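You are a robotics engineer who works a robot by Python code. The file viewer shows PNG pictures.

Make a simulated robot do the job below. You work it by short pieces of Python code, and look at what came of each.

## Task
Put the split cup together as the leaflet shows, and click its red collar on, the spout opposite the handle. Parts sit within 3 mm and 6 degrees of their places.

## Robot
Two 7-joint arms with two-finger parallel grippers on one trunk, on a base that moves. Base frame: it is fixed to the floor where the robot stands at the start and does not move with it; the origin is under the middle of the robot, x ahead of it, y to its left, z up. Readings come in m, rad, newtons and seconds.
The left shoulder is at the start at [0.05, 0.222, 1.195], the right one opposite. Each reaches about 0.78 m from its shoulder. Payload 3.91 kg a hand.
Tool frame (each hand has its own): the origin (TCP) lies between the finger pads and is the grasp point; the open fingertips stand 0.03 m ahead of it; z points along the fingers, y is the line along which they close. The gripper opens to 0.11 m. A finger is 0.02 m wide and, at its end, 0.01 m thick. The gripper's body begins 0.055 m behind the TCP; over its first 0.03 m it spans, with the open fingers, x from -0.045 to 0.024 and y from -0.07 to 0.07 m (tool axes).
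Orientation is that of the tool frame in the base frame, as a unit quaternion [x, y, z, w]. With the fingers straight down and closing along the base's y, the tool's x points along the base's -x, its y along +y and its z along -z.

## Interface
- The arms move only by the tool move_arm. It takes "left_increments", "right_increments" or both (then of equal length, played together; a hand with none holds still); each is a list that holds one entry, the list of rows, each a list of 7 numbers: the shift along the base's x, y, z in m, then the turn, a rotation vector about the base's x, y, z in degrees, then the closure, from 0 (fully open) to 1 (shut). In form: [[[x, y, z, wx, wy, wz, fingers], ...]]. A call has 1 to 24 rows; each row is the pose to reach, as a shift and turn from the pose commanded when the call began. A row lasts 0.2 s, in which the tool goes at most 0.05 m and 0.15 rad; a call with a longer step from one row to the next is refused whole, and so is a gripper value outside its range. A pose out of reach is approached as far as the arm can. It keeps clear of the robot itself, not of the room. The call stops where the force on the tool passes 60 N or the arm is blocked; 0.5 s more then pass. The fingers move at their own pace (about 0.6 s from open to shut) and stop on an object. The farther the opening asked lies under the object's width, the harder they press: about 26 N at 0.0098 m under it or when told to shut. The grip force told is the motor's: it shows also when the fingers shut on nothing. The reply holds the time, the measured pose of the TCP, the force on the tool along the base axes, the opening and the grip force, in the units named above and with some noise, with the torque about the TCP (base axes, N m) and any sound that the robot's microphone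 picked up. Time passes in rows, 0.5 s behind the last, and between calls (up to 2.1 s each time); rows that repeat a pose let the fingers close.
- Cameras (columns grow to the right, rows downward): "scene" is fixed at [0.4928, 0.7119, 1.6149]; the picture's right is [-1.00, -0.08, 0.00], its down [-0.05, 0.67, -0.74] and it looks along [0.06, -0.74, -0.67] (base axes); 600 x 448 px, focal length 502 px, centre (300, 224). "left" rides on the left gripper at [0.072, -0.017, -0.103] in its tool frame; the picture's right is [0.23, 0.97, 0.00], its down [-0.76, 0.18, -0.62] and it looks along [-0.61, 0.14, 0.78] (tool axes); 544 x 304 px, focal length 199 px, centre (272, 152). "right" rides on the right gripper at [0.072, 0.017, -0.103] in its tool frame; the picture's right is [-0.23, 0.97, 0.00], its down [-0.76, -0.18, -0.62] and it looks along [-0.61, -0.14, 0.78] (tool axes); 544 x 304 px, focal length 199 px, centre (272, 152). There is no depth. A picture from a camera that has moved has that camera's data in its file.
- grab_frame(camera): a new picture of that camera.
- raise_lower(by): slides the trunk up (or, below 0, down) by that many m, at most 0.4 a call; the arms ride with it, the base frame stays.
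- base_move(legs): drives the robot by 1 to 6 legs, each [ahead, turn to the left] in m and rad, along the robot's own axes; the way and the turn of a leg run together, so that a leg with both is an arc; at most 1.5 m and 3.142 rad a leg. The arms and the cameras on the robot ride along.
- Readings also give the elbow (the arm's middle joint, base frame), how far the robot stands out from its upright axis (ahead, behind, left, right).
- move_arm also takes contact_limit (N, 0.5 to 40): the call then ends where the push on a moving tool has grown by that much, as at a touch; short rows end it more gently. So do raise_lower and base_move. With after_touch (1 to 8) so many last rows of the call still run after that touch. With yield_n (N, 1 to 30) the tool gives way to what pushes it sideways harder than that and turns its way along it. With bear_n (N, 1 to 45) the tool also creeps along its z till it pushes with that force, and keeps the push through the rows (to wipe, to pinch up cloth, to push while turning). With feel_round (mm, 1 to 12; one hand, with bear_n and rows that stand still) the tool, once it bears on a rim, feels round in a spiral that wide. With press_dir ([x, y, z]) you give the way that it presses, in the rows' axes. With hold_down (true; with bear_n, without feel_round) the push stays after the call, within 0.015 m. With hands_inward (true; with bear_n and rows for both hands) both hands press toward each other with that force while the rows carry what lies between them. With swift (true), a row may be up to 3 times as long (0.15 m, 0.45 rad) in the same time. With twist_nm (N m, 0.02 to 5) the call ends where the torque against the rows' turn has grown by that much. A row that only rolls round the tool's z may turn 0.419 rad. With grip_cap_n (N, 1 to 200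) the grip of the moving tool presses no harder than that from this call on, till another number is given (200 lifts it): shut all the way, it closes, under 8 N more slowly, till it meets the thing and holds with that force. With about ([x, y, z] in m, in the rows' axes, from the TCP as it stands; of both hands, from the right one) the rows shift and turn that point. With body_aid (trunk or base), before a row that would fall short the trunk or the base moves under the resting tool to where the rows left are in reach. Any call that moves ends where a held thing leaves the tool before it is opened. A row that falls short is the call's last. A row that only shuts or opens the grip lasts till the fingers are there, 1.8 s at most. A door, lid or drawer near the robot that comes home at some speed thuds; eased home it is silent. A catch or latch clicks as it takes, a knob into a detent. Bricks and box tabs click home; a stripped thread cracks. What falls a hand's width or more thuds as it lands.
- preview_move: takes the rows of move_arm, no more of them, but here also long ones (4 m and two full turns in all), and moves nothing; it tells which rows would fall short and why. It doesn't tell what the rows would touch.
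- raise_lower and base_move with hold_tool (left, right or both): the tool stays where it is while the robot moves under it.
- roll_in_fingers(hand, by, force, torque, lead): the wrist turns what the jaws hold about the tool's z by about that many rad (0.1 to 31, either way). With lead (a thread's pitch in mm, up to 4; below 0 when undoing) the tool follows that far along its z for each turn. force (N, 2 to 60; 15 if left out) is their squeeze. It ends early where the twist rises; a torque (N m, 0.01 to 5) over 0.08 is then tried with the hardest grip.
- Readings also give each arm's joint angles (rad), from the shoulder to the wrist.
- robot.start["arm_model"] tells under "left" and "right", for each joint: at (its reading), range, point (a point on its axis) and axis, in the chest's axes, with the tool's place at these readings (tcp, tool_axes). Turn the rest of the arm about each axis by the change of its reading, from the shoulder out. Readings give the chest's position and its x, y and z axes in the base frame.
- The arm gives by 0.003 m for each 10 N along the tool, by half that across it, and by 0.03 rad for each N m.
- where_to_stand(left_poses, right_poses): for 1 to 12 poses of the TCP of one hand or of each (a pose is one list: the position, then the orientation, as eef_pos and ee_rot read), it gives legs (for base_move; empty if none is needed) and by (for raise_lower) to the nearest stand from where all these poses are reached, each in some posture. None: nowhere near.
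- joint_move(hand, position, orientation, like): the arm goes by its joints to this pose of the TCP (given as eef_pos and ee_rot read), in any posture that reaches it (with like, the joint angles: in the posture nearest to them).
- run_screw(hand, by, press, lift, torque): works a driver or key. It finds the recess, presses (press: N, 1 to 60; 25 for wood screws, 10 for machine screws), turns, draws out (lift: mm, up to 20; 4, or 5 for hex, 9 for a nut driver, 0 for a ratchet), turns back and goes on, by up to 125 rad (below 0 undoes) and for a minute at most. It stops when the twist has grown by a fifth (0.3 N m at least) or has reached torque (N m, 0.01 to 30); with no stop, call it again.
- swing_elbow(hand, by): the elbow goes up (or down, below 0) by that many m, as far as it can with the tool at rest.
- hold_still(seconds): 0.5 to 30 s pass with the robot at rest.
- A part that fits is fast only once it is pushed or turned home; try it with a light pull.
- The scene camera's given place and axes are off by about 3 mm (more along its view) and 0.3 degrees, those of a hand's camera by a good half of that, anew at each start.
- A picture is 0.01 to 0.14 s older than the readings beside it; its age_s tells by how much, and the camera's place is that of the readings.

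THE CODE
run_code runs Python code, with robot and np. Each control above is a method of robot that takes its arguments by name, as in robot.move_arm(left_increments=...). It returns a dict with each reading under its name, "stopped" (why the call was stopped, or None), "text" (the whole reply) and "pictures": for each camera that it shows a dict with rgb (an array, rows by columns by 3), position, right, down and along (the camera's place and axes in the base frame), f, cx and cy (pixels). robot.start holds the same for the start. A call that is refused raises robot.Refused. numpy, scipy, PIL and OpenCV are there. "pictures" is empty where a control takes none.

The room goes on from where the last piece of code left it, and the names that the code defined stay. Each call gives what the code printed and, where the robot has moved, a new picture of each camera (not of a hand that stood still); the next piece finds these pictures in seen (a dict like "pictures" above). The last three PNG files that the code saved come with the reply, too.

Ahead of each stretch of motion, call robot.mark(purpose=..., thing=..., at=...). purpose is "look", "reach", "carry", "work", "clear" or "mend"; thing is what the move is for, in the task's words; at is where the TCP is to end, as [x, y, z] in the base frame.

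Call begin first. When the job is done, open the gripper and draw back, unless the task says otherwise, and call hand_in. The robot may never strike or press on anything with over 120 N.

Request:
begin()

```text
The code runs in /workdir/runs/start0.
t: 0.0
left_eef_pos: [0.3909, 0.1013, 1.2198]
left_ee_rot: [-0.001, 1.0, 0.0, 0.002]
left_wrist_force: [-0.4, 1.1, 0.4]
left_torque: [0.03, 0.02, 0.04]
left_gripper_width: 0.11
left_gripper_force: 0.0
left_joint angles: [2.25, 0.522, -1.723, 1.679, -0.969, 1.702, -1.988]
left_elbow: [0.2613, 0.3525, 1.3595]
right_eef_pos: [0.3476, -0.2068, 1.2266]
right_ee_rot: [0.0, 1.0, 0.0, 0.001]
right_wrist_force: [0.6, -0.1, 0.1]
right_torque: [-0.03, 0.0, -0.01]
right_gripper_width: 0.1099
right_gripper_force: 0.0
right_joint angles: [1.995, 0.876, -1.302, 1.915, -1.073, 2.011, -1.95]
right_elbow: [0.2362, -0.4389, 1.2834]
trunk travel left (down, up): [-0.437, 0.046]
robot x, y, heading: [-0.0012, 0.0006, -0.002]
stands out: [0.436, 0.293, 0.416, 0.505]
chest position: [-0.0006, -0.0016, 1.1955]
chest axes: [[1.0, 0.0, 0.0], [0.0, 1.0, 0.0], [0.0, 0.0, 1.0]]
at 0 s; pictures: scene, right, left
```

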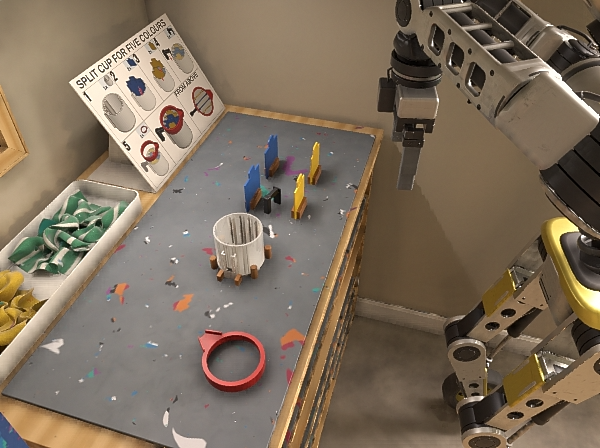

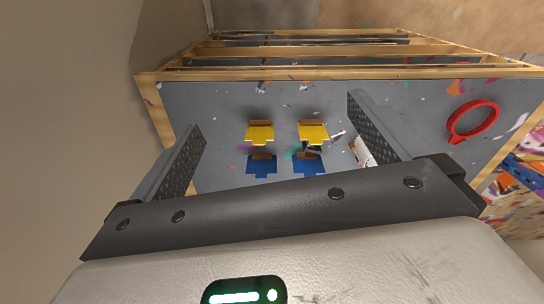

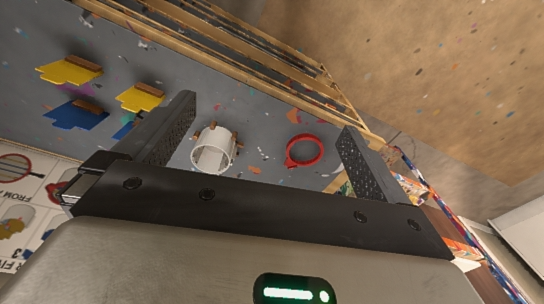

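```python
from PIL import Image
import cv2, os
P=robot.start['pictures']
for k,v in P.items():
    print(k,{a:b for a,b in v.items() if a!='rgb'})
print([k for k in robot.start])
print(robot.start['arm_model'])
def crop(im,box,s,name):
    if isinstance(im,dict): im=im['rgb']
    x0,y0,x1,y1=box
    Image.fromarray(np.asarray(im).astype(np.uint8)[y0:y1,x0:x1]).resize(((x1-x0)*s,(y1-y0)*s),Image.BICUBIC).save(name)
crop(P['scene'],(60,0,240,200),6,'a.png')
crop(P['scene'],(190,120,340,300),6,'b.png')
crop(P['right'],(220,100,400,200),6,'c.png')
```

```text
scene {'position': array([0.4928, 0.7119, 1.6149]), 'right': array([-0.9969, -0.0793,  0.    ]), 'down': array([-0.0531,  0.668 , -0.7422]), 'along': array([ 0.0588, -0.7399, -0.6701]), 'f': 502.3, 'cx': 300.0, 'cy': 224.0, 'age_s': 0.035}
right {'position': array([ 0.2731, -0.19  ,  1.3285]), 'right': array([0.2285, 0.9736, 0.0012]), 'down': array([ 0.7612, -0.1795,  0.6232]), 'along': array([ 0.6069, -0.1415, -0.7821]), 'f': 198.6, 'cx': 272.0, 'cy': 152.0, 'age_s': 0.023}
left {'position': array([0.3181, 0.0832, 1.3216]), 'right': array([-2.281e-01,  9.736e-01,  5.000e-04]), 'down': array([0.7612, 0.178 , 0.6235]), 'along': array([ 0.607 ,  0.1426, -0.7818]), 'f': 198.6, 'cx': 272.0, 'cy': 152.0, 'age_s': 0.035}
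['stopped', 'text', 't', 'left_eef_pos', 'left_ee_rot', 'left_wrist_force', 'left_torque', 'left_gripper_width', 'left_gripper_force', 'left_joint angles', 'left_elbow', 'right_eef_pos', 'right_ee_rot', 'right_wrist_force', 'right_torque', 'right_gripper_width', 'right_gripper_force', 'right_joint angles', 'right_elbow', 'trunk travel left (down, up)', 'robot x, y, heading', 'stands out', 'chest position', 'chest axes', 'pictures', 'arm_model']
{'left': {'at': [2.24921, 0.52116, -1.72281, 1.67831, -0.96918, 1.7017, -1.98793], 'range': [[-1.15192, 2.96706], [-0.40143, 2.56563], [-2.56563, 2.56563], [0.03491, 2.51327], [-2.86234, 2.86234], [-2.00713, 2.00713], [-3.00197, 3.00197]], 'point': [[0.05, 0.1578, 0.0], [0.05, 0.2222, 0.0], [0.1103, 0.2667, 0.0486], [0.2605, 0.3533, 0.1658], [0.3121, 0.2779, 0.1891], [0.391, 0.1005, 0.2149], [0.3911, 0.1004, 0.1599]], 'axis': [[0.0, -1.0, 0.0], [-0.6275, 0.0, 0.7786], [-0.6752, -0.4979, -0.5442], [0.5616, 0.1313, -0.8169], [-0.4029, 0.9058, -0.1314], [0.9136, 0.4065, 0.0006], [-0.0009, 0.0006, 1.0]], 'slides': [False, False, False, False, False, False, False], 'tcp': [0.3912, 0.1004, 0.0249], 'tool_axes': [[-1.0, -0.0016, -0.0009], [-0.0016, 1.0, -0.0006], [0.0009, -0.0006, -1.0]]}, 'right': {'at': [1.99456, 0.87546, -1.30202, 1.9141, -1.07268, 2.00992, -1.95041], 'range': [[-1.15192, 2.96706], [-0.40143, 2.56563], [-2.56563, 2.56563], [0.03491, 2.51327], [-2.86234, 2.86234], [-2.00713, 2.00713], [-3.00197, 3.00197]], 'point': [[0.05, -0.1578, 0.0], [0.05, -0.2222, 0.0], [0.1021, -0.2908, 0.0235], [0.2351, -0.4384, 0.0893], [0.2809, -0.3713, 0.1372], [0.3467, -0.2068, 0.2206], [0.3467, -0.2067, 0.1656]], 'axis': [[0.0, -1.0, 0.0], [0.4112, 0.0, -0.9116], [0.584, -0.7679, 0.2634], [-0.5823, -0.1701, 0.795], [0.336, 0.8401, 0.4259],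 [-0.9285, 0.3712, 0.0003], [0.0, 0.0008, -1.0]], 'slides': [False, False, False, False, False, False, False], 'tcp': [0.3467, -0.2066, 0.0306], 'tool_axes': [[-1.0, 0.0007, 0.0], [0.0007, 1.0, 0.0008], [0.0, 0.0008, -1.0]]}}
at 0 s; pictures: a.png, b.png, c.png
```

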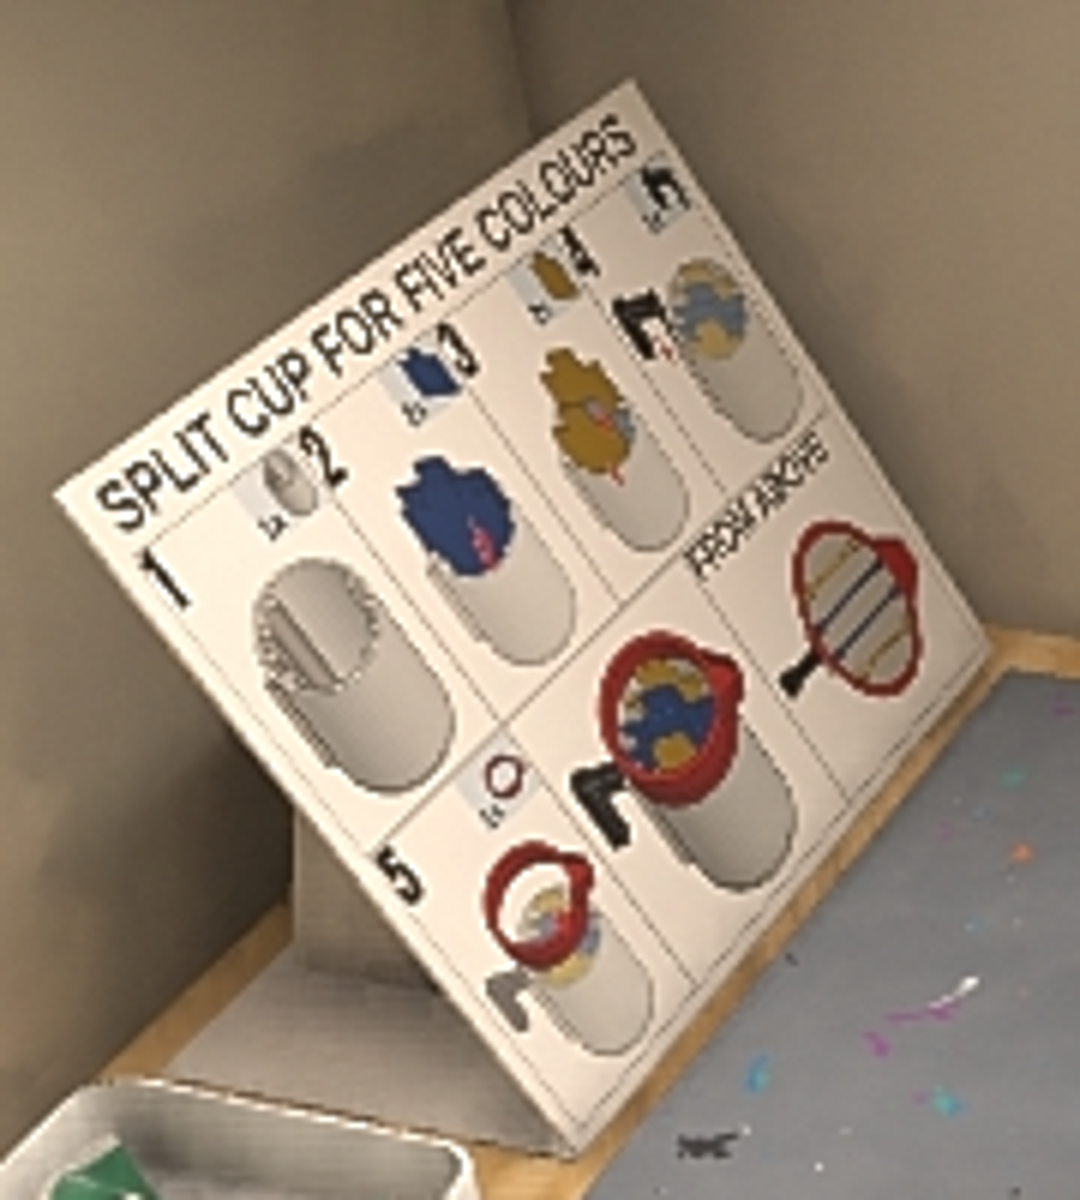

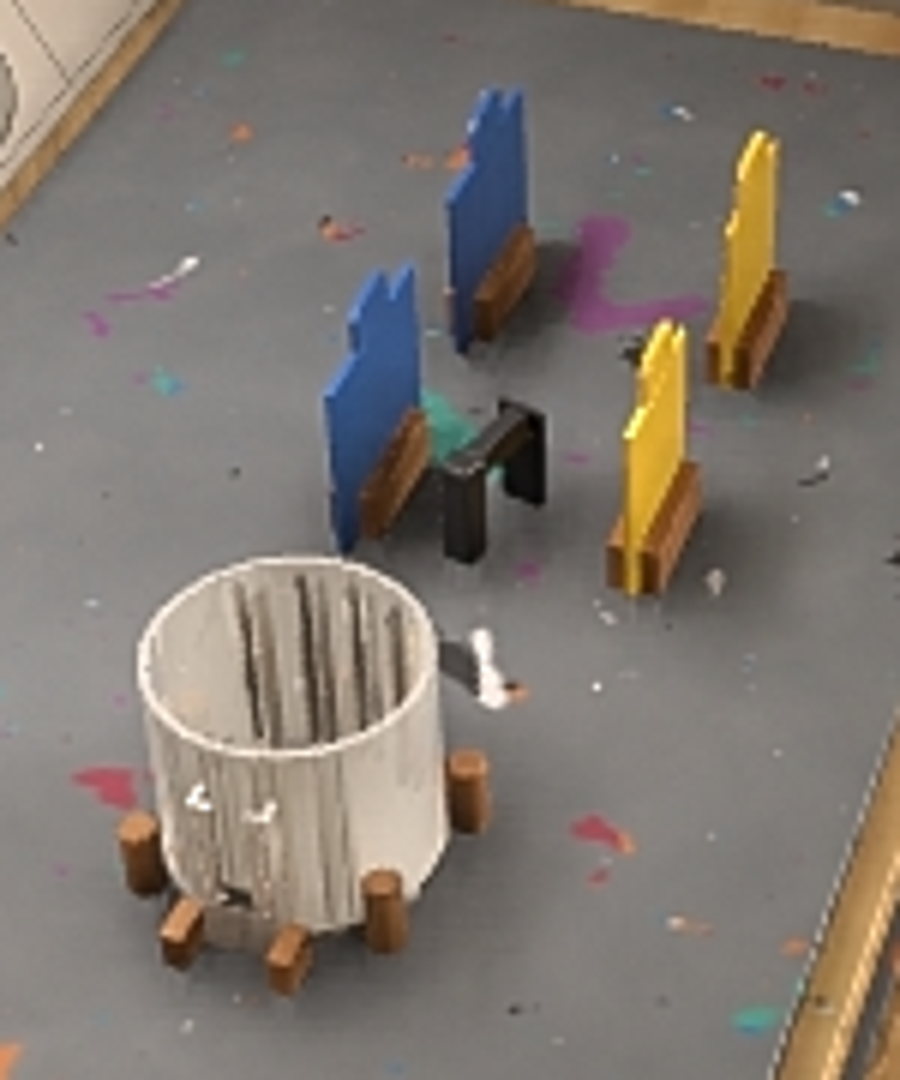

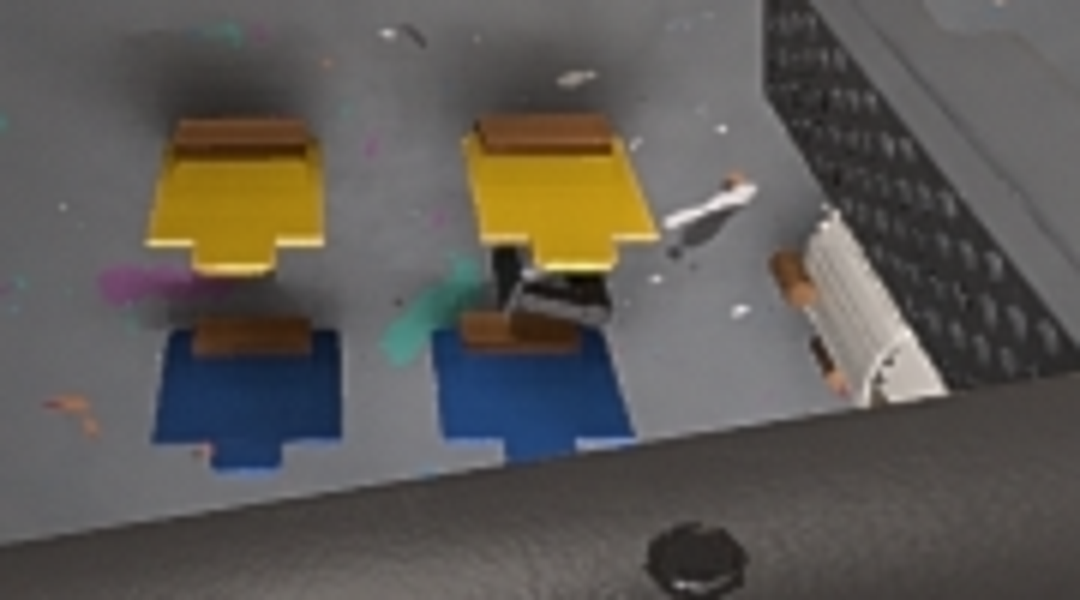

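```python
def avg(cam,n=8):
    ims=[];
    for i in range(n):
        r=robot.grab_frame(camera=cam); p=r['pictures'][cam]; ims.append(p['rgb'].astype(float))
    p=dict(p); p['rgb']=np.clip(np.mean(ims,0),0,255); p['all']=ims
    return p
S0=avg('scene',12); L0=avg('left',8); R0=avg('right',8)
print(np.std(S0['all'],0).mean())
for p in (S0,L0,R0): print({a:b for a,b in p.items() if a not in('rgb','all')})
src=np.float32([[60+55/6,492/6],[60+632/6,80/6],[60+995/6,650/6],[60+577/6,1155/6]])-0.5
dst=np.float32([[0,0],[1200,0],[1200,900],[0,900]])
H=cv2.getPerspectiveTransform(src,dst)
Image.fromarray(np.clip(cv2.warpPerspective(S0['rgb'].astype(np.float32),H,(1200,900),flags=cv2.INTER_CUBIC),0,255).astype(np.uint8)).save('a.png')
crop(S0,(200,200,280,295),12,'b.png')
crop(L0,(170,110,340,190),7,'c.png')
```

```text
0.7382211686862412
{'position': array([0.4928, 0.7119, 1.6149]), 'right': array([-0.9969, -0.0793,  0.    ]), 'down': array([-0.0531,  0.668 , -0.7422]), 'along': array([ 0.0588, -0.7399, -0.6701]), 'f': 502.3, 'cx': 300.0, 'cy': 224.0, 'age_s': 0.035}
{'position': array([0.3181, 0.0832, 1.3216]), 'right': array([-2.281e-01,  9.736e-01,  5.000e-04]), 'down': array([0.7612, 0.178 , 0.6235]), 'along': array([ 0.607 ,  0.1426, -0.7818]), 'f': 198.6, 'cx': 272.0, 'cy': 152.0, 'age_s': 0.035}
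{'position': array([ 0.2731, -0.19  ,  1.3285]), 'right': array([0.2285, 0.9736, 0.0012]), 'down': array([ 0.7612, -0.1795,  0.6232]), 'along': array([ 0.6069, -0.1415, -0.7821]), 'f': 198.6, 'cx': 272.0, 'cy': 152.0, 'age_s': 0.023}
at 0 s; pictures: a.png, b.png, c.png
```

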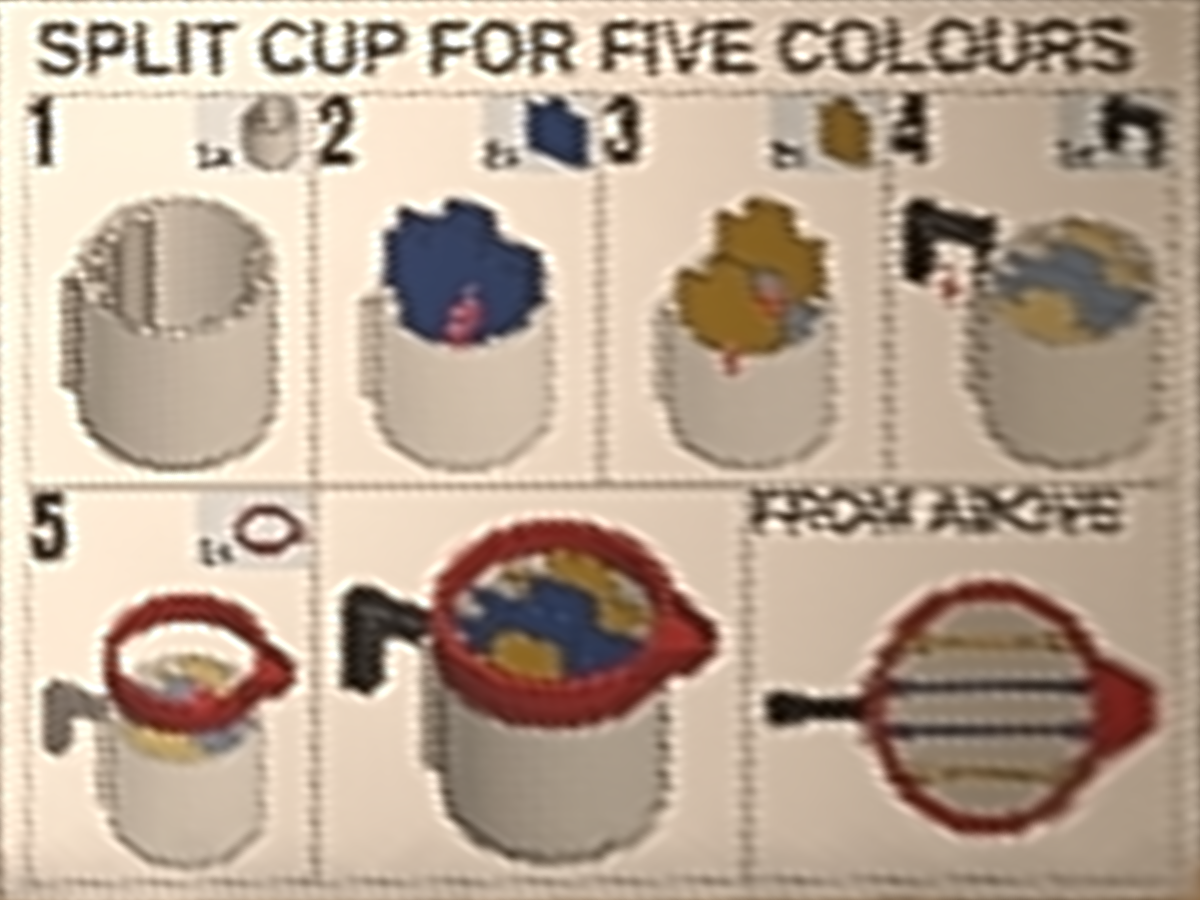

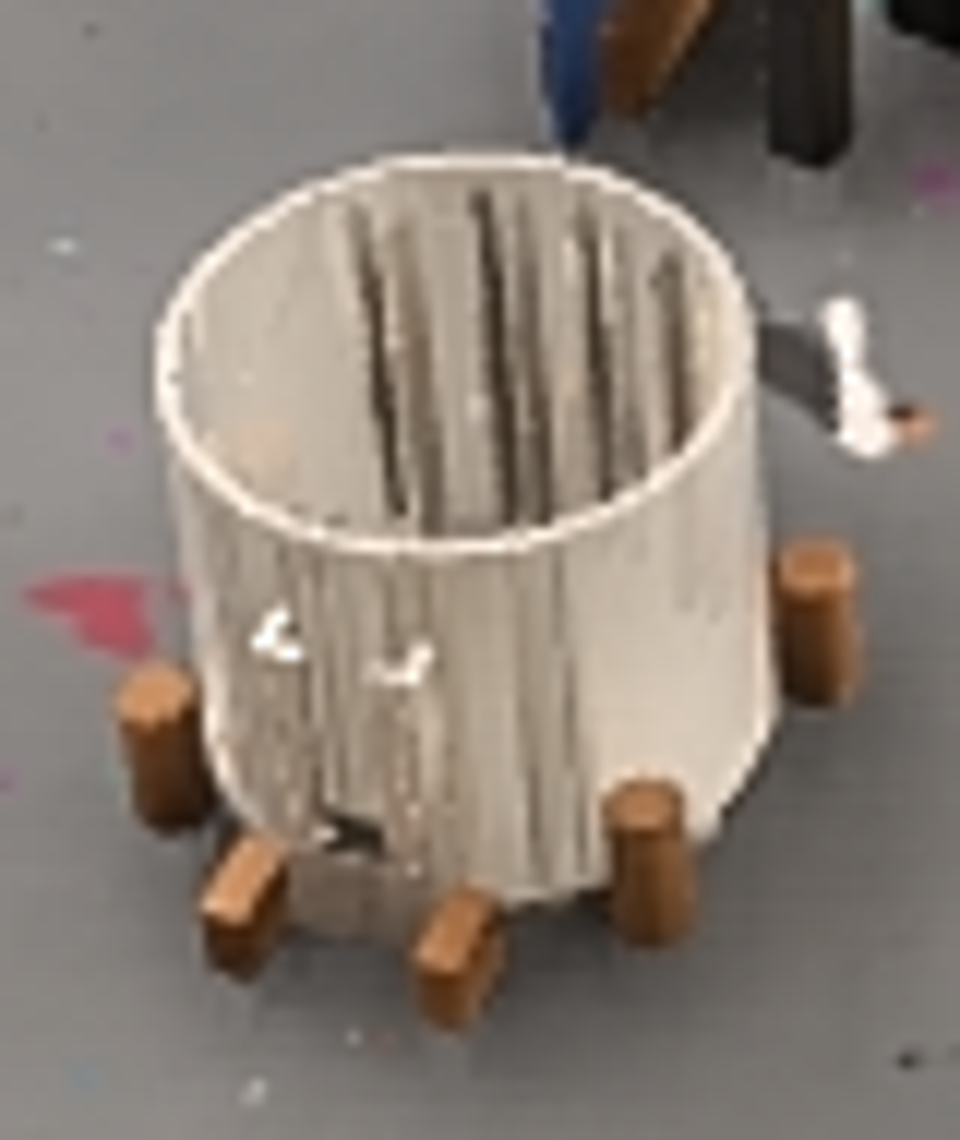

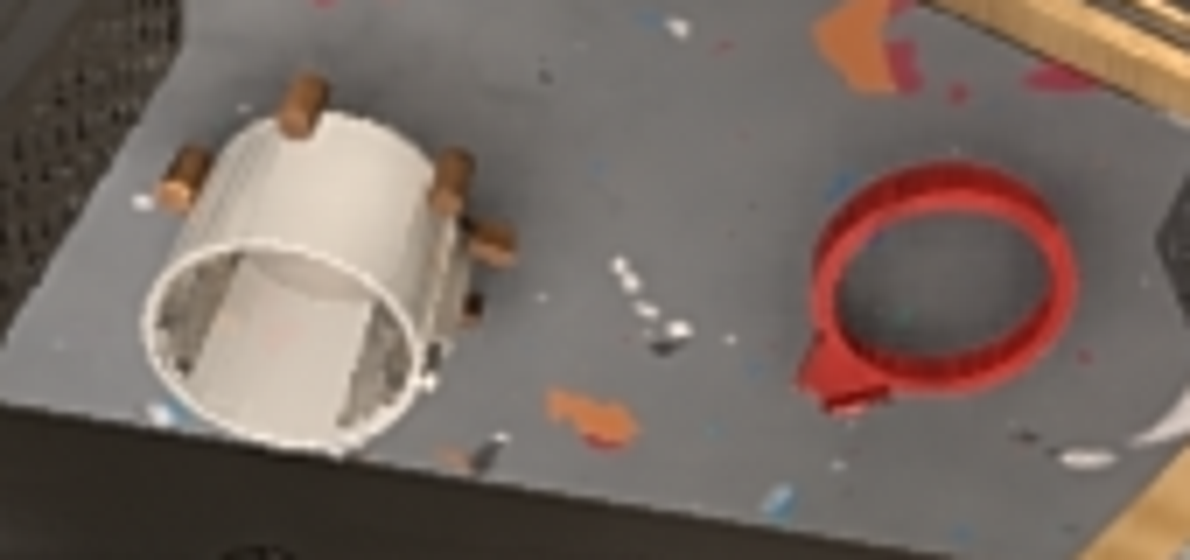

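```python
from scipy.spatial.transform import Rotation as Rot
from scipy.optimize import least_squares
np.set_printoptions(precision=4,suppress=True,linewidth=150)
def ray(p,u,v):
    d=np.array(p['along'])+np.array(p['right'])*(u-p['cx'])/p['f']+np.array(p['down'])*(v-p['cy'])/p['f']
    return np.array(p['position']),d/np.linalg.norm(d)
def onz(p,u,v,z):
    o,d=ray(p,u,v); return o+d*(z-o[2])/d[2]
def proj(p,X):
    X=np.asarray(X,float)-p['position']; z=X@p['along']
    return np.stack([p['cx']+p['f']*(X@p['right'])/z,p['cy']+p['f']*(X@p['down'])/z],-1)
def tri(*obs):
    A=np.zeros((3,3));b=np.zeros(3)
    for p,u,v in obs:
        o,d=ray(p,u,v);M=np.eye(3)-np.outer(d,d);A+=M;b+=M@o
    X=np.linalg.solve(A,b)
    return X,[np.round(proj(p,X)-[u,v],2) for p,u,v in obs]
# pixel coords continuous (pixel corner origin)
print('orange dot',tri((S0,200+905/12,200+425/12),(R0,220+735/6,100+180/6)))
print('grey blob',tri((S0,190+715/6,120+580/6),(R0,220+575/6,100+78/6)))
print('white dot',tri((S0,190+597/6,120+686/6),(R0,220+721/6,100+128/6)))
print('peg top',tri((S0,200+643/12,200+803/12),(L0,170+447/7,110+198/7)))
print('peg top2',tri((S0,200+815/12,200+565/12),(L0,170+298/7,110+122/7)))
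print('rim c',tri((S0,200+455/12,200+352/12),(L0,170+283/7,110+345/7)))
def ortho(p,z,xr,yr,res,name=None):
    # picture: up=+x, left=+y
    xs=np.arange(xr[1],xr[0],-res); ys=np.arange(yr[1],yr[0],-res)
    X,Y=np.meshgrid(xs,ys,indexing='ij')
    uv=proj(p,np.stack([X,Y,np.full_like(X,z)],-1))-0.5
    im=cv2.remap(np.asarray(p['rgb']).astype(np.float32),uv[...,0].astype(np.float32),uv[...,1].astype(np.float32),cv2.INTER_CUBIC)
    im=np.clip(im,0,255).astype(np.uint8)
    if name: Image.fromarray(im).save(name)
    return im
crop(S0,(235,155,315,225),13,'a.png')
crop(S0,(190,320,275,400),12,'b.png')
crop(L0,(20,40,190,150),7,'c.png')
```

```text
orange dot (array([ 0.6051, -0.0694,  0.8671]), [array([1.46, 1.14]), array([-0.29,  1.43])])
grey blob (array([ 0.5362, -0.1358,  0.8679]), [array([1.49, 1.04]), array([-0.28,  1.58])])
white dot (array([ 0.5752, -0.0751,  0.8676]), [array([1.37, 1.  ]), array([-0.28,  1.36])])
peg top (array([0.6332, 0.0517, 0.8937]), [array([1.51, 1.61]), array([-0.98,  1.31])])
peg top2 (array([ 0.6121, -0.0043,  0.8942]), [array([1.49, 1.65]), array([-1.09,  1.42])])
rim c (array([0.6682, 0.0063, 0.9495]), [array([1.03, 1.45]), array([-0.91,  1.1 ])])
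at 0 s; pictures: a.png, b.png, c.png
```

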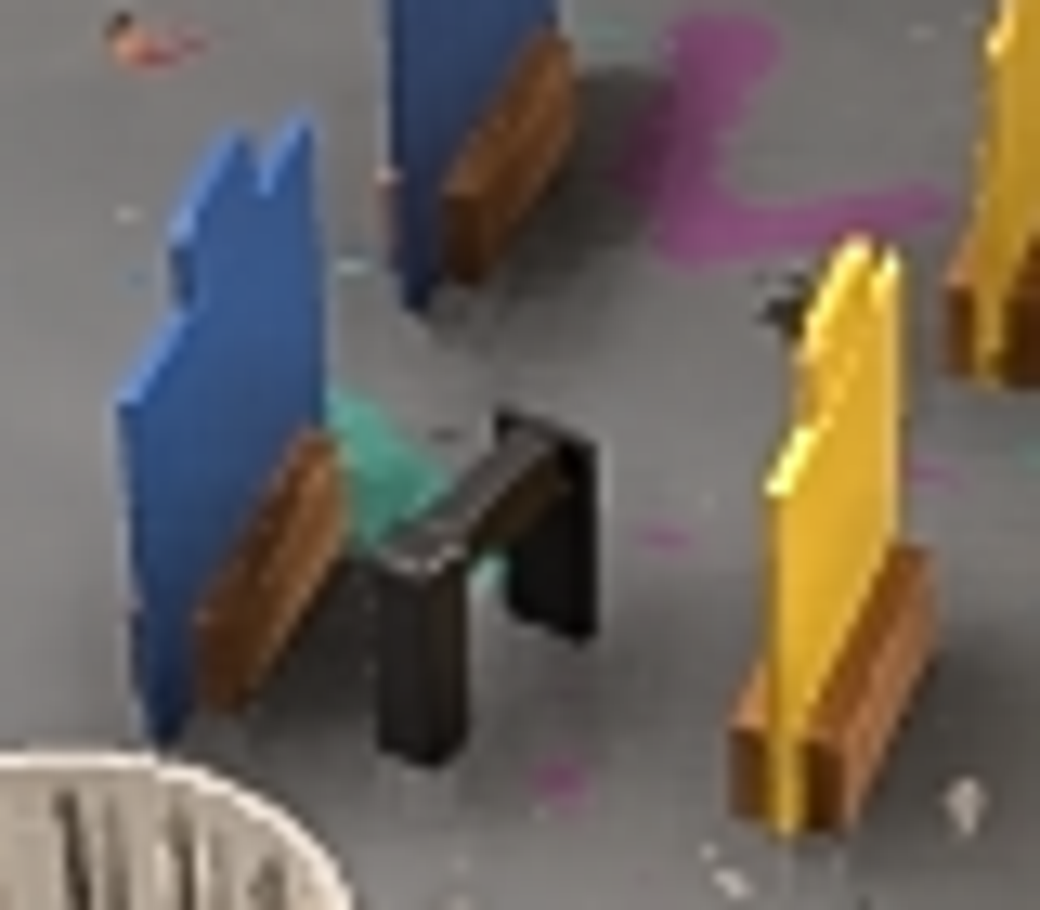

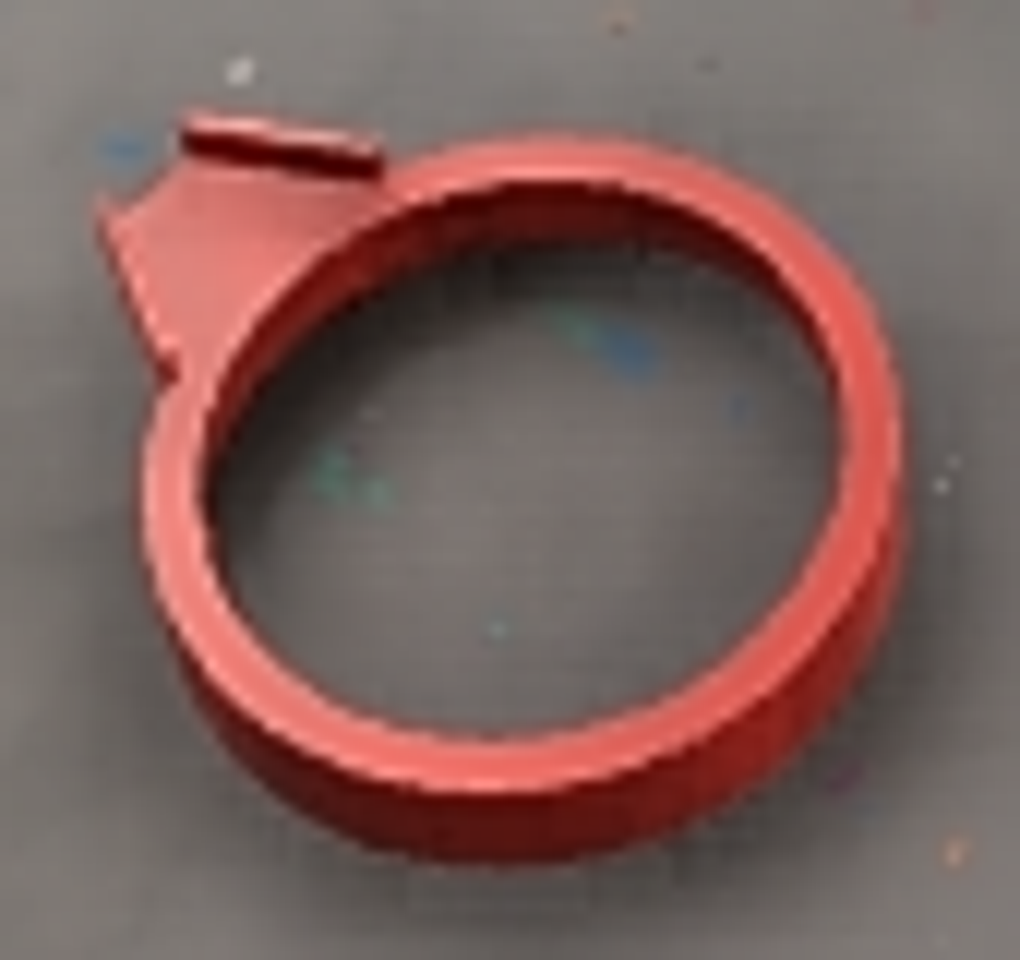

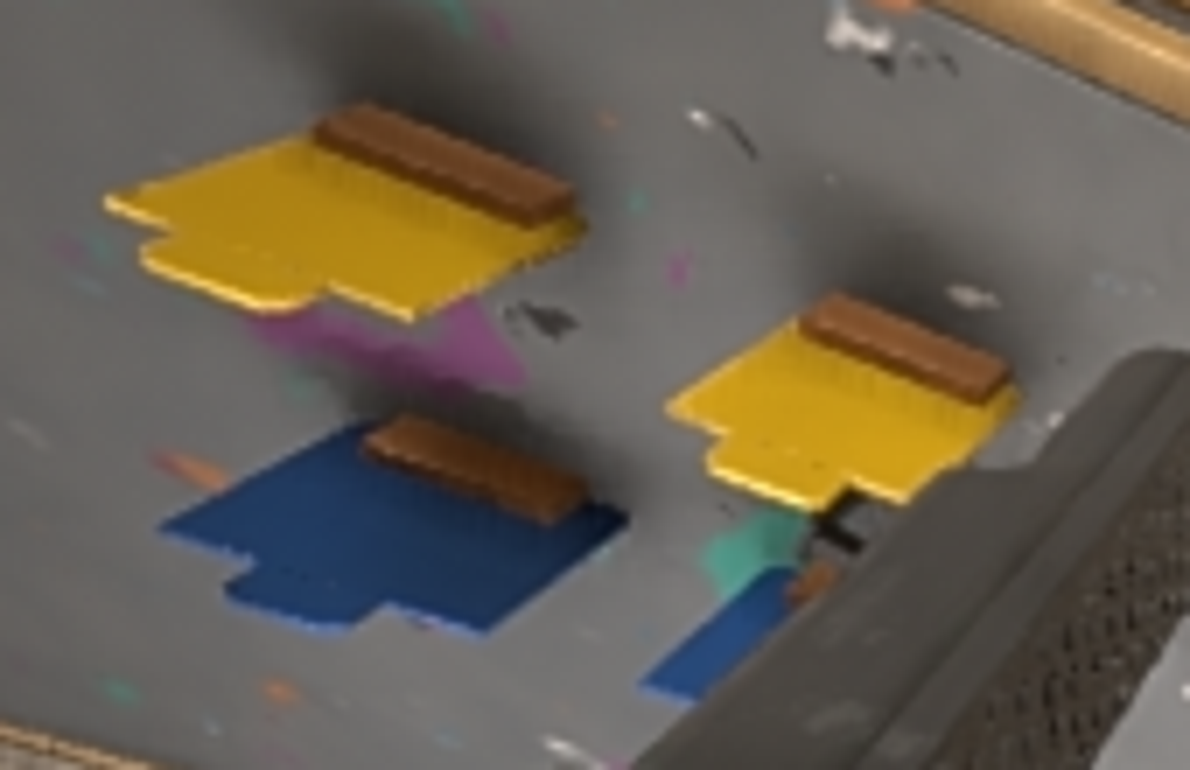

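```python
ZT=0.867
a=ortho(S0,ZT,(0.42,0.9),(-0.5,0.45),0.0008,'a.png')
b=ortho(R0,ZT,(0.42,0.9),(-0.5,0.45),0.0008,'b.png')
c=ortho(L0,ZT,(0.42,0.9),(-0.5,0.45),0.0008,'c.png')
sb=lambda x,y:(S0,190+x/6,120+y/6)
sa=lambda x,y:(S0,235+x/13,155+y/13)
rc=lambda x,y:(R0,220+x/6,100+y/6)
lc=lambda x,y:(L0,20+x/7,40+y/7)
print('Y1 sh+',tri(sa(778,487),rc(657,238),lc(905,497)))
print('Y1 sh-',tri(sa(890,255),rc(482,239),lc(668,405)))
print('Y1 tab+',tri(sa(812,345),rc(612,266),lc(815,507)))
print('Y1 tab-',tri(sa(858,245),rc(537,266),lc(708,463)))
print('Y2 sh+',tri(sb(727,232),rc(324,242),lc(412,316)))
print('Y2 sh-',tri(sb(777,141),rc(147,242),lc(106,200)))
print('B1 sh+',tri(sa(128,402),rc(635,440)))
print('B1 sh-',tri(sa(303,122),rc(442,440),lc(641,686)))
print('B2 sh+',tri(sb(451,198),rc(342,440),lc(486,631)))
print('B2 sh-',tri(sb(519,92),rc(152,442),lc(160,526)))
```

```text
Y1 sh+ (array([ 0.5658, -0.1213,  0.9465]), [array([1.98, 1.29]), array([-0.79,  0.6 ]), array([0.14, 1.84])])
Y1 sh- (array([ 0.5526, -0.1871,  0.9439]), [array([1.77, 1.92]), array([-0.35,  0.58]), array([-1.09,  1.85])])
Y1 tab+ (array([ 0.5636, -0.1402,  0.9614]), [array([1.12, 1.27]), array([-0.19,  0.46]), array([-0.72,  1.01])])
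Y1 tab- (array([ 0.5576, -0.1682,  0.9605]), [array([1.38, 1.6 ]), array([-0.25,  0.44]), array([-1.  ,  1.48])])
Y2 sh+ (array([ 0.5394, -0.248 ,  0.9452]), [array([1.65, 1.93]), array([-0.34,  0.78]), array([-1.17,  1.68])])
Y2 sh- (array([ 0.5241, -0.3162,  0.9436]), [array([1.33, 1.71]), array([-0.3 ,  0.65]), array([-1.28,  1.54])])
B1 sh+ (array([ 0.6779, -0.1357,  0.9467]), [array([0.89, 1.02]), array([-0.2 ,  1.04])])
B1 sh- (array([ 0.6601, -0.2205,  0.9426]), [array([1.13, 1.64]), array([-0.27,  0.54]), array([-0.78,  1.06])])
B2 sh+ (array([ 0.6495, -0.2648,  0.9429]), [array([1.36, 2.19]), array([-0.31,  0.57]), array([-1.35,  1.54])])
B2 sh- (array([ 0.6328, -0.3506,  0.9399]), [array([1.23, 1.56]), array([-0.55,  0.36]), array([-0.48,  1.7 ])])
at 0 s; pictures: a.png, b.png, c.png
```

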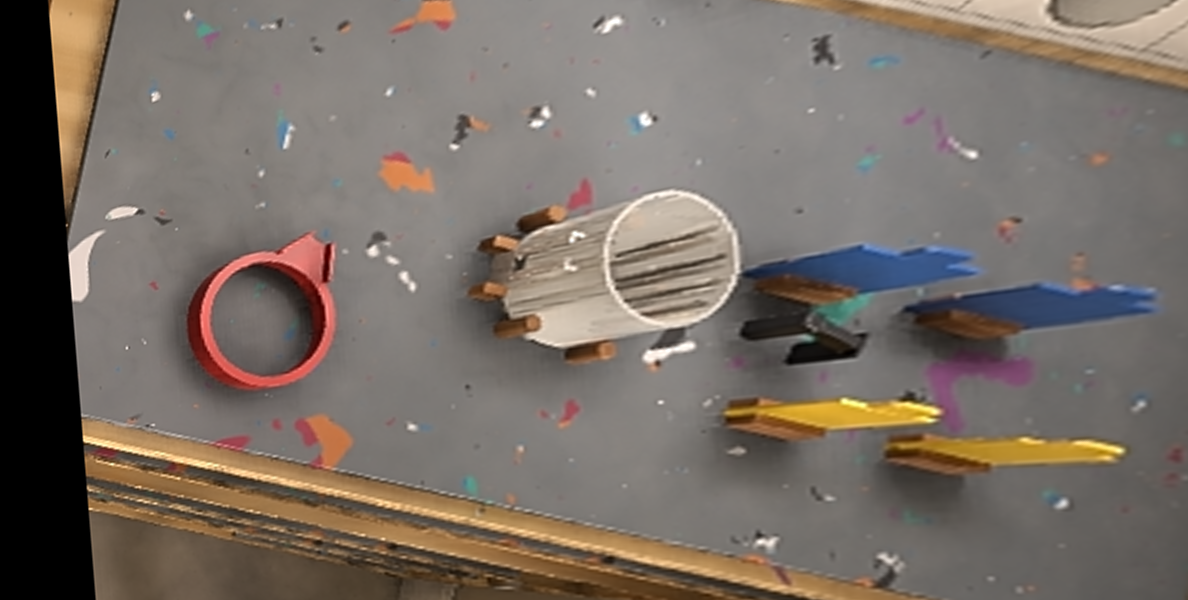

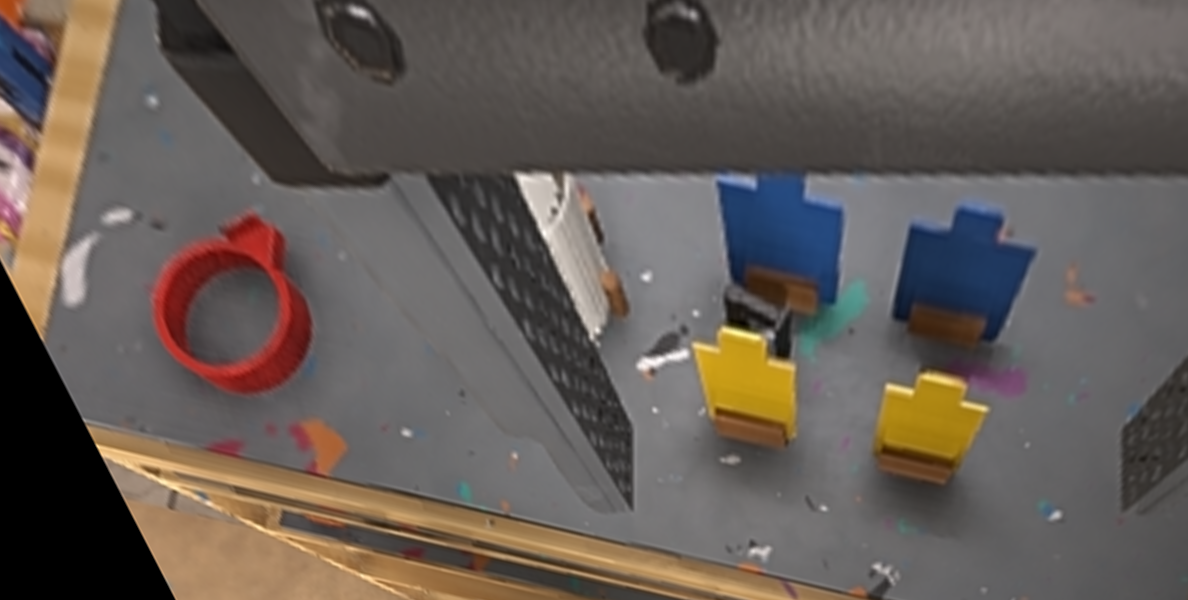

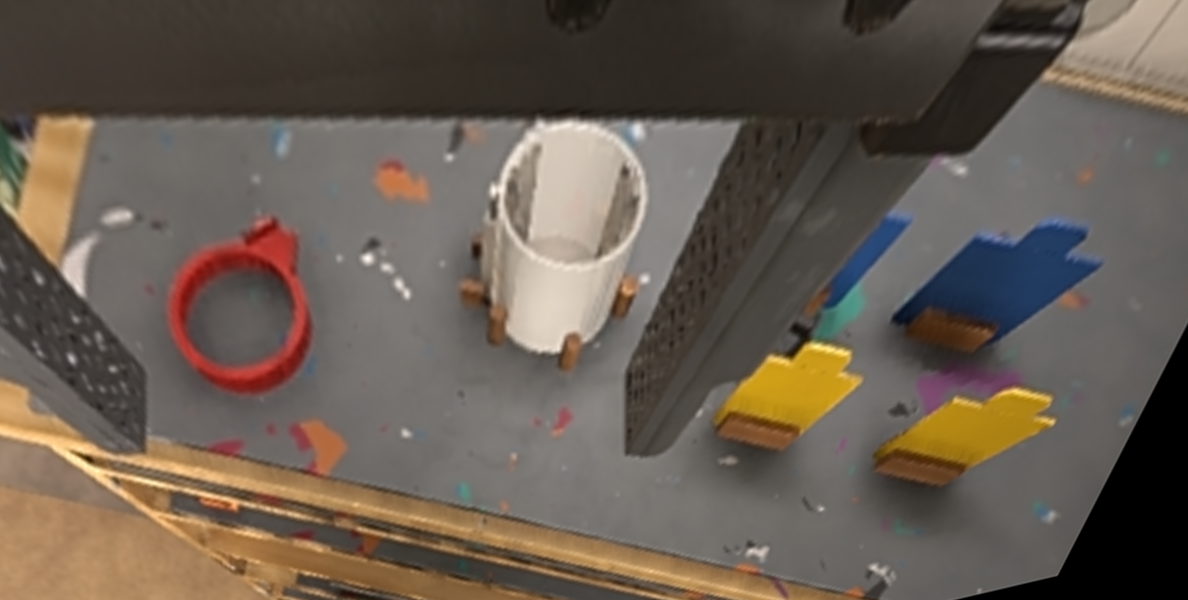

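```python
crop(S0,(300,180,600,448),4,'a.png')
def Rdown(yaw):  # yaw in deg about +z from the start orientation
    return Rot.from_euler('z',yaw,degrees=True)*Rot.from_quat([0,1,0,0])
def pose(p,yaw): return list(map(float,p))+list(map(float,Rdown(yaw).as_quat()))
for yaw in (-101.5,78.5):
    rp=[pose([0.669,-0.178,0.975],yaw),pose([0.641,-0.308,0.975],yaw),pose([0.532,-0.282,0.975],yaw),pose([0.70,0.0,0.975],yaw),pose([0.70,0.0,1.09],yaw),pose([0.69,0.085,0.95],yaw),pose([0.69,0.085,1.05],yaw)]
    r=robot.where_to_stand(right_poses=rp); print(yaw,r['text'])
r=robot.where_to_stand(left_poses=[pose([0.643,0.255,0.9],0),pose([0.668,0.006,0.97],-60)]);print(r['text'])
for z in (0,0.1,0.2,0.3): print(z,onz(S0,441,385,z),onz(S0,445,325,z))
print(onz(S0,383,131,0.865),onz(S0,279,447,0.865))
```

```text
-101.5 legs: [[0.0, 0.785], [0.2121, 0.0], [0.0, -0.524]]
by: 0.0
78.5 legs: [[0.0, 0.785], [0.2121, 0.0], [0.0, -0.524]]
by: 0.0
legs: [[0.15, 0.0], [0.0, -0.262]]
by: 0.0
0 [ 0.0694 -0.2628  0.    ] [ 0.0204 -0.5268  0.    ]
0.1 [ 0.0956 -0.2025  0.1   ] [ 0.0497 -0.4501  0.1   ]
0.2 [ 0.1218 -0.1421  0.2   ] [ 0.0789 -0.3734  0.2   ]
0.3 [ 0.1481 -0.0818  0.3   ] [ 0.1082 -0.2967  0.3   ]
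[ 0.3575 -0.5223  0.865 ] [0.5505 0.3818 0.865 ]
at 0 s; pictures: scene, a.png
```

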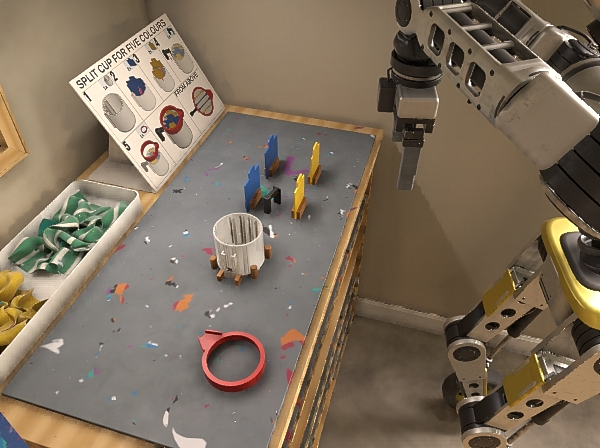

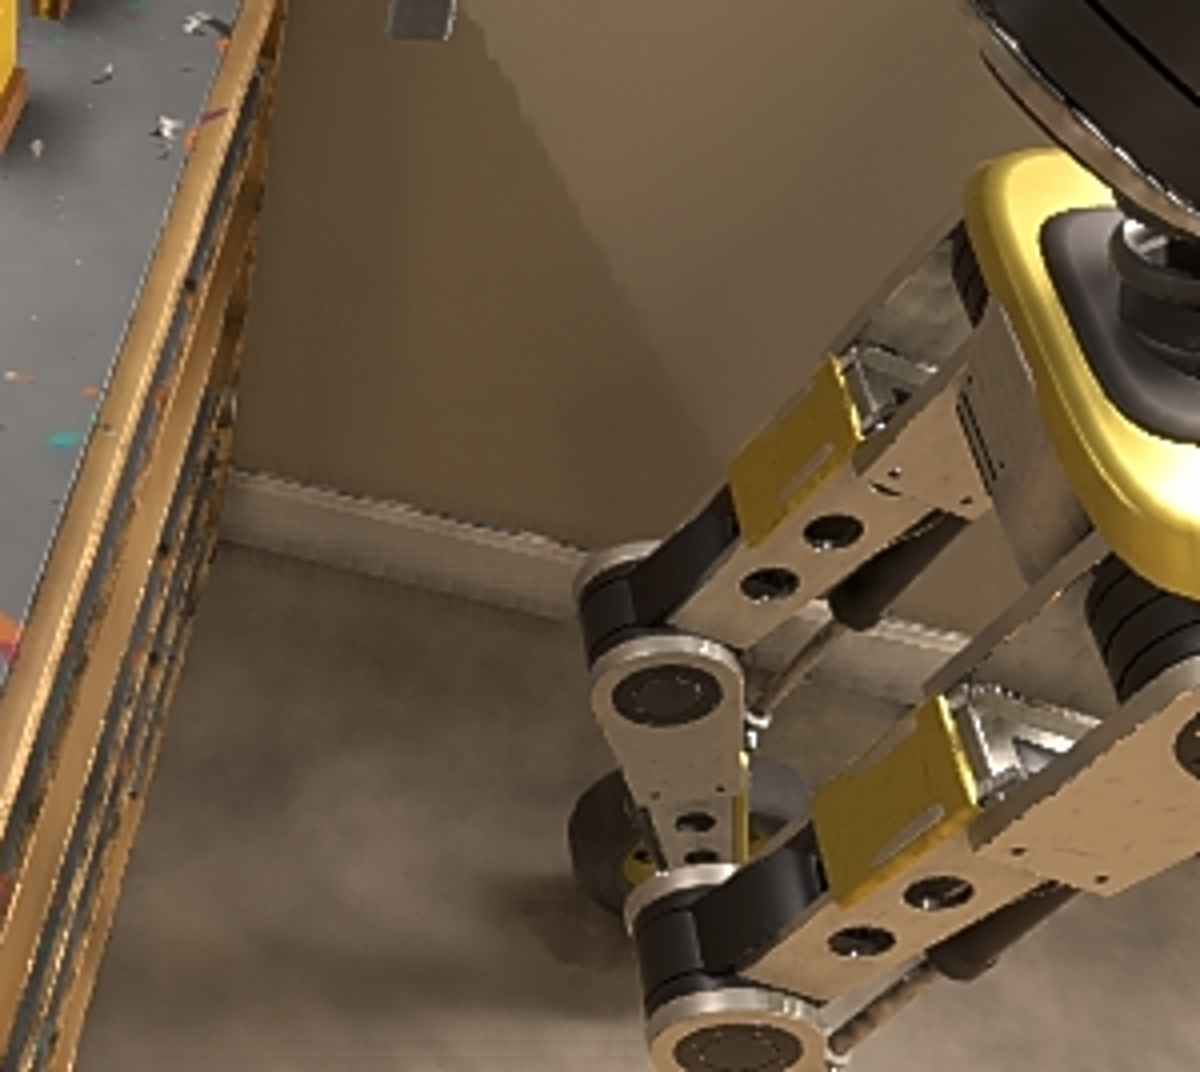

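```python
for z in (0.4,0.45,0.5,0.55,0.6):
    print(z,'Rin',onz(S0,300+667/4,180+640/4,z),'Lin',onz(S0,300+700/4,180+875/4,z),'Rout',onz(S0,300+630/4,180+545/4,z),'front',onz(S0,300+575/4,180+595/4,z-0.03))
AM=robot.start['arm_model']
def fk(q,h='right'):
    m=AM[h]; R=np.eye(3); t=np.zeros(3); el=None
    for i in range(7):
        a=np.array(m['axis'][i]); a/=np.linalg.norm(a); p=np.array(m['point'][i])
        if i==3: el=R@p+t
        Ri=Rot.from_rotvec(a*(q[i]-m['at'][i])).as_matrix()
        t=R@(p-Ri@p)+t; R=R@Ri
    return R@np.array(m['tcp'])+t, R@np.array(m['tool_axes']).T, el
def ik(p,yaw,base,h='right',q0=None):
    Rb=Rot.from_euler('z',base[2]); pl=Rb.inv().apply(np.array(p)-[base[0],base[1],1.1955]); Rl=Rb.inv()*Rdown(yaw)
    m=AM[h]; q0=np.array(m['at']) if q0 is None else q0; rg=np.array(m['range'])
    def f(q):
        t,R,e=fk(q,h); return np.r_[(t-pl)*10,(Rot.from_matrix(R)*Rl.inv()).as_rotvec()*2,(q-q0)[:6]*0.01]
    s=least_squares(f,q0,bounds=(rg[:,0],rg[:,1])); return s.x,np.linalg.norm(s.fun[:6])
for base in [(0.17,0,0),(0.15,0.02,0.26),(0.16,0.08,0.26),(0.15,0.15,0.26)]:
    print(base)
    for p,y in [([0.641,-0.308,0.975],-101.5),([0.532,-0.282,1.09],-101.5),([0.56,-0.154,1.09],-101.5),([0.70,0,0.975],-105),([0.69,0.085,0.95],-105),([0.643,0.255,0.9],-36)]:
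        q,e=ik(p,y,base); print('  ',p,q.round(2),round(e,3))
```

```text
0.4 Rin [ 0.0822 -0.1716  0.4   ] Lin [0.091  0.0116 0.4   ] Rout [ 0.0958 -0.2554  0.4   ] front [ 0.1343 -0.2288  0.37  ]
0.45 Rin [ 0.0991 -0.1352  0.45  ] Lin [0.1076 0.0404 0.45  ] Rout [ 0.1121 -0.2156  0.45  ] front [ 0.1487 -0.191   0.42  ]
0.5 Rin [ 0.116  -0.0989  0.5   ] Lin [0.1241 0.0692 0.5   ] Rout [ 0.1284 -0.1758  0.5   ] front [ 0.1631 -0.1532  0.47  ]
0.55 Rin [ 0.1329 -0.0625  0.55  ] Lin [0.1406 0.098  0.55  ] Rout [ 0.1448 -0.136   0.55  ] front [ 0.1775 -0.1154  0.52  ]
0.6 Rin [ 0.1498 -0.0262  0.6   ] Lin [0.1572 0.1269 0.6   ] Rout [ 0.1611 -0.0962  0.6   ] front [ 0.1919 -0.0776  0.57  ]
(0.17, 0, 0)
Traceback (most recent call last):
  File "code6", line 22, in <module>
    q,e=ik(p,y,base); print('  ',p,q.round(2),round(e,3))
        ~~^^^^^^^^^^
  File "code6", line 18, in ik
    s=least_squares(f,q0,bounds=(rg[:,0],rg[:,1])); return s.x,np.linalg.norm(s.fun[:6])
ValueError: Initial guess is outside of provided bounds
at 0 s; pictures: none, as the robot has not moved
```

```python
def ik(p,yaw,base,h='right',q0=None):
    Rb=Rot.from_euler('z',base[2]); pl=Rb.inv().apply(np.array(p)-[base[0],base[1],1.1955]); Rl=Rb.inv()*Rdown(yaw)
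    m=AM[h]; rg=np.array(m['range']); q0=np.clip(np.array(m['at']) if q0 is None else q0,rg[:,0]+1e-3,rg[:,1]-1e-3)
    def f(q):
        t,R,e=fk(q,h); return np.r_[(t-pl)*10,(Rot.from_matrix(R)*Rl.inv()).as_rotvec()*2,(q-q0)[:6]*0.01]
    s=least_squares(f,q0,bounds=(rg[:,0],rg[:,1])); return s.x,np.linalg.norm(s.fun[:6])
for base in [(0.18,0,0),(0.178,0.022,0.25),(0.19,0.07,0.2),(0.15,0.15,0.26)]:
    kn=np.array(base[:2])+Rot.from_euler('z',base[2]).apply([0.175,-0.165,0])[:2]
    print(base,'knee gap',(0.469+0.2135*kn[1]-kn[0])*0.978)
    for p,y in [([0.641,-0.308,0.975],-101.5),([0.532,-0.282,1.09],-101.5),([0.56,-0.154,1.09],-101.5),([0.70,0,0.975],-105),([0.69,0.085,0.95],-105),([0.643,0.255,0.9],-36)]:
        q,e=ik(p,y,base); print('  ',p,q.round(2),round(e,3))
for p in ([0.2,0.3,1.0],[0.22,0.28,1.05],[0.25,0.25,1.1]):
    q,e=ik(p,0,(0,0,0),'left'); print(p,q.round(2),e,fk(q,'left')[2])
ortho(L0,0,(-0.6,1.2),(-0.4,2.0),0.002,'a.png');
```

```text
(0.18, 0, 0) knee gap 0.07703950499999997
   [0.641, -0.308, 0.975] [ 1.54  1.03 -1.62  1.68 -1.6   1.49 -0.72] 0.0
   [0.532, -0.282, 1.09] [ 1.76  1.22 -1.47  2.13 -1.37  1.77 -0.44] 0.0
   [0.56, -0.154, 1.09] [ 1.73  0.78 -1.46  2.01 -1.37  1.72 -0.12] 0.0
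   [0.7, 0, 0.975] [ 1.55  0.1  -1.66  1.1  -1.55  1.49 -0.31] 0.0
   [0.69, 0.085, 0.95] [ 1.51 -0.2  -1.7   0.79 -1.53  1.45 -0.32] 0.0
   [0.643, 0.255, 0.9] [ 1.3  -0.4  -1.57  0.8  -1.84  1.25 -1.3 ] 0.656
(0.178, 0.022, 0.25) knee gap 0.05909754831313577
   [0.641, -0.308, 0.975] [ 1.58  1.5  -1.69  1.86 -1.6   1.47 -0.76] 0.0
   [0.532, -0.282, 1.09] [ 1.84  1.71 -1.48  2.27 -1.36  1.87 -0.52] 0.0
   [0.56, -0.154, 1.09] [ 1.76  1.23 -1.46  2.24 -1.33  1.76 -0.09] 0.0
   [0.7, 0, 0.975] [ 1.54  0.57 -1.62  1.49 -1.59  1.5  -0.14] 0.0
   [0.69, 0.085, 0.95] [ 1.51  0.31 -1.66  1.3  -1.6   1.45 -0.07] 0.0
   [0.643, 0.255, 0.9] [ 1.4  -0.36 -1.75  0.52 -1.55  1.37 -1.36] 0.0
(0.19, 0.07, 0.2) knee gap 0.0611742880679801
   [0.641, -0.308, 0.975] [ 1.59  1.52 -1.69  1.79 -1.59  1.47 -0.9 ] 0.0
   [0.532, -0.282, 1.09] [ 1.85  1.77 -1.48  2.21 -1.4   1.89 -0.7 ] 0.0
   [0.56, -0.154, 1.09] [ 1.78  1.34 -1.46  2.25 -1.34  1.78 -0.24] 0.0
   [0.7, 0, 0.975] [ 1.54  0.66 -1.62  1.58 -1.6   1.5  -0.18] 0.0
   [0.69, 0.085, 0.95] [ 1.5   0.4  -1.65  1.44 -1.62  1.46 -0.07] 0.0
   [0.643, 0.255, 0.9] [ 1.42 -0.17 -1.74  0.92 -1.6   1.37 -1.21] 0.0
(0.15, 0.15, 0.26) knee gap 0.1125190290271406
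   [0.641, -0.308, 0.975] [ 1.6   1.56 -1.7   1.46 -1.56  1.47 -1.21] 0.0
   [0.532, -0.282, 1.09] [ 1.83  1.86 -1.48  1.92 -1.52  1.92 -1.04] 0.0
   [0.56, -0.154, 1.09] [ 1.8   1.57 -1.5   2.08 -1.42  1.84 -0.59] 0.0
   [0.7, 0, 0.975] [ 1.54  0.9  -1.62  1.54 -1.59  1.49 -0.41] 0.0
   [0.69, 0.085, 0.95] [ 1.49  0.68 -1.64  1.48 -1.62  1.45 -0.24] 0.0
   [0.643, 0.255, 0.9] [ 1.42  0.19 -1.7   1.2  -1.65  1.37 -1.22] 0.0
[0.2, 0.3, 1.0] [ 1.87  1.7  -1.9   2.51 -1.49  1.62 -2.32] 0.36344263791249115 [ 0.0332  0.5198 -0.0119]
[0.22, 0.28, 1.05] [ 2.03  1.53 -1.8   2.51 -1.29  1.71 -2.14] 0.2522285195398904 [0.0794 0.5189 0.0095]
[0.25, 0.25, 1.1] [ 2.22  1.33 -1.8   2.5  -1.15  1.69 -1.96] 7.979070523562696e-05 [0.1245 0.5064 0.0515]
at 0 s; pictures: a.png
```

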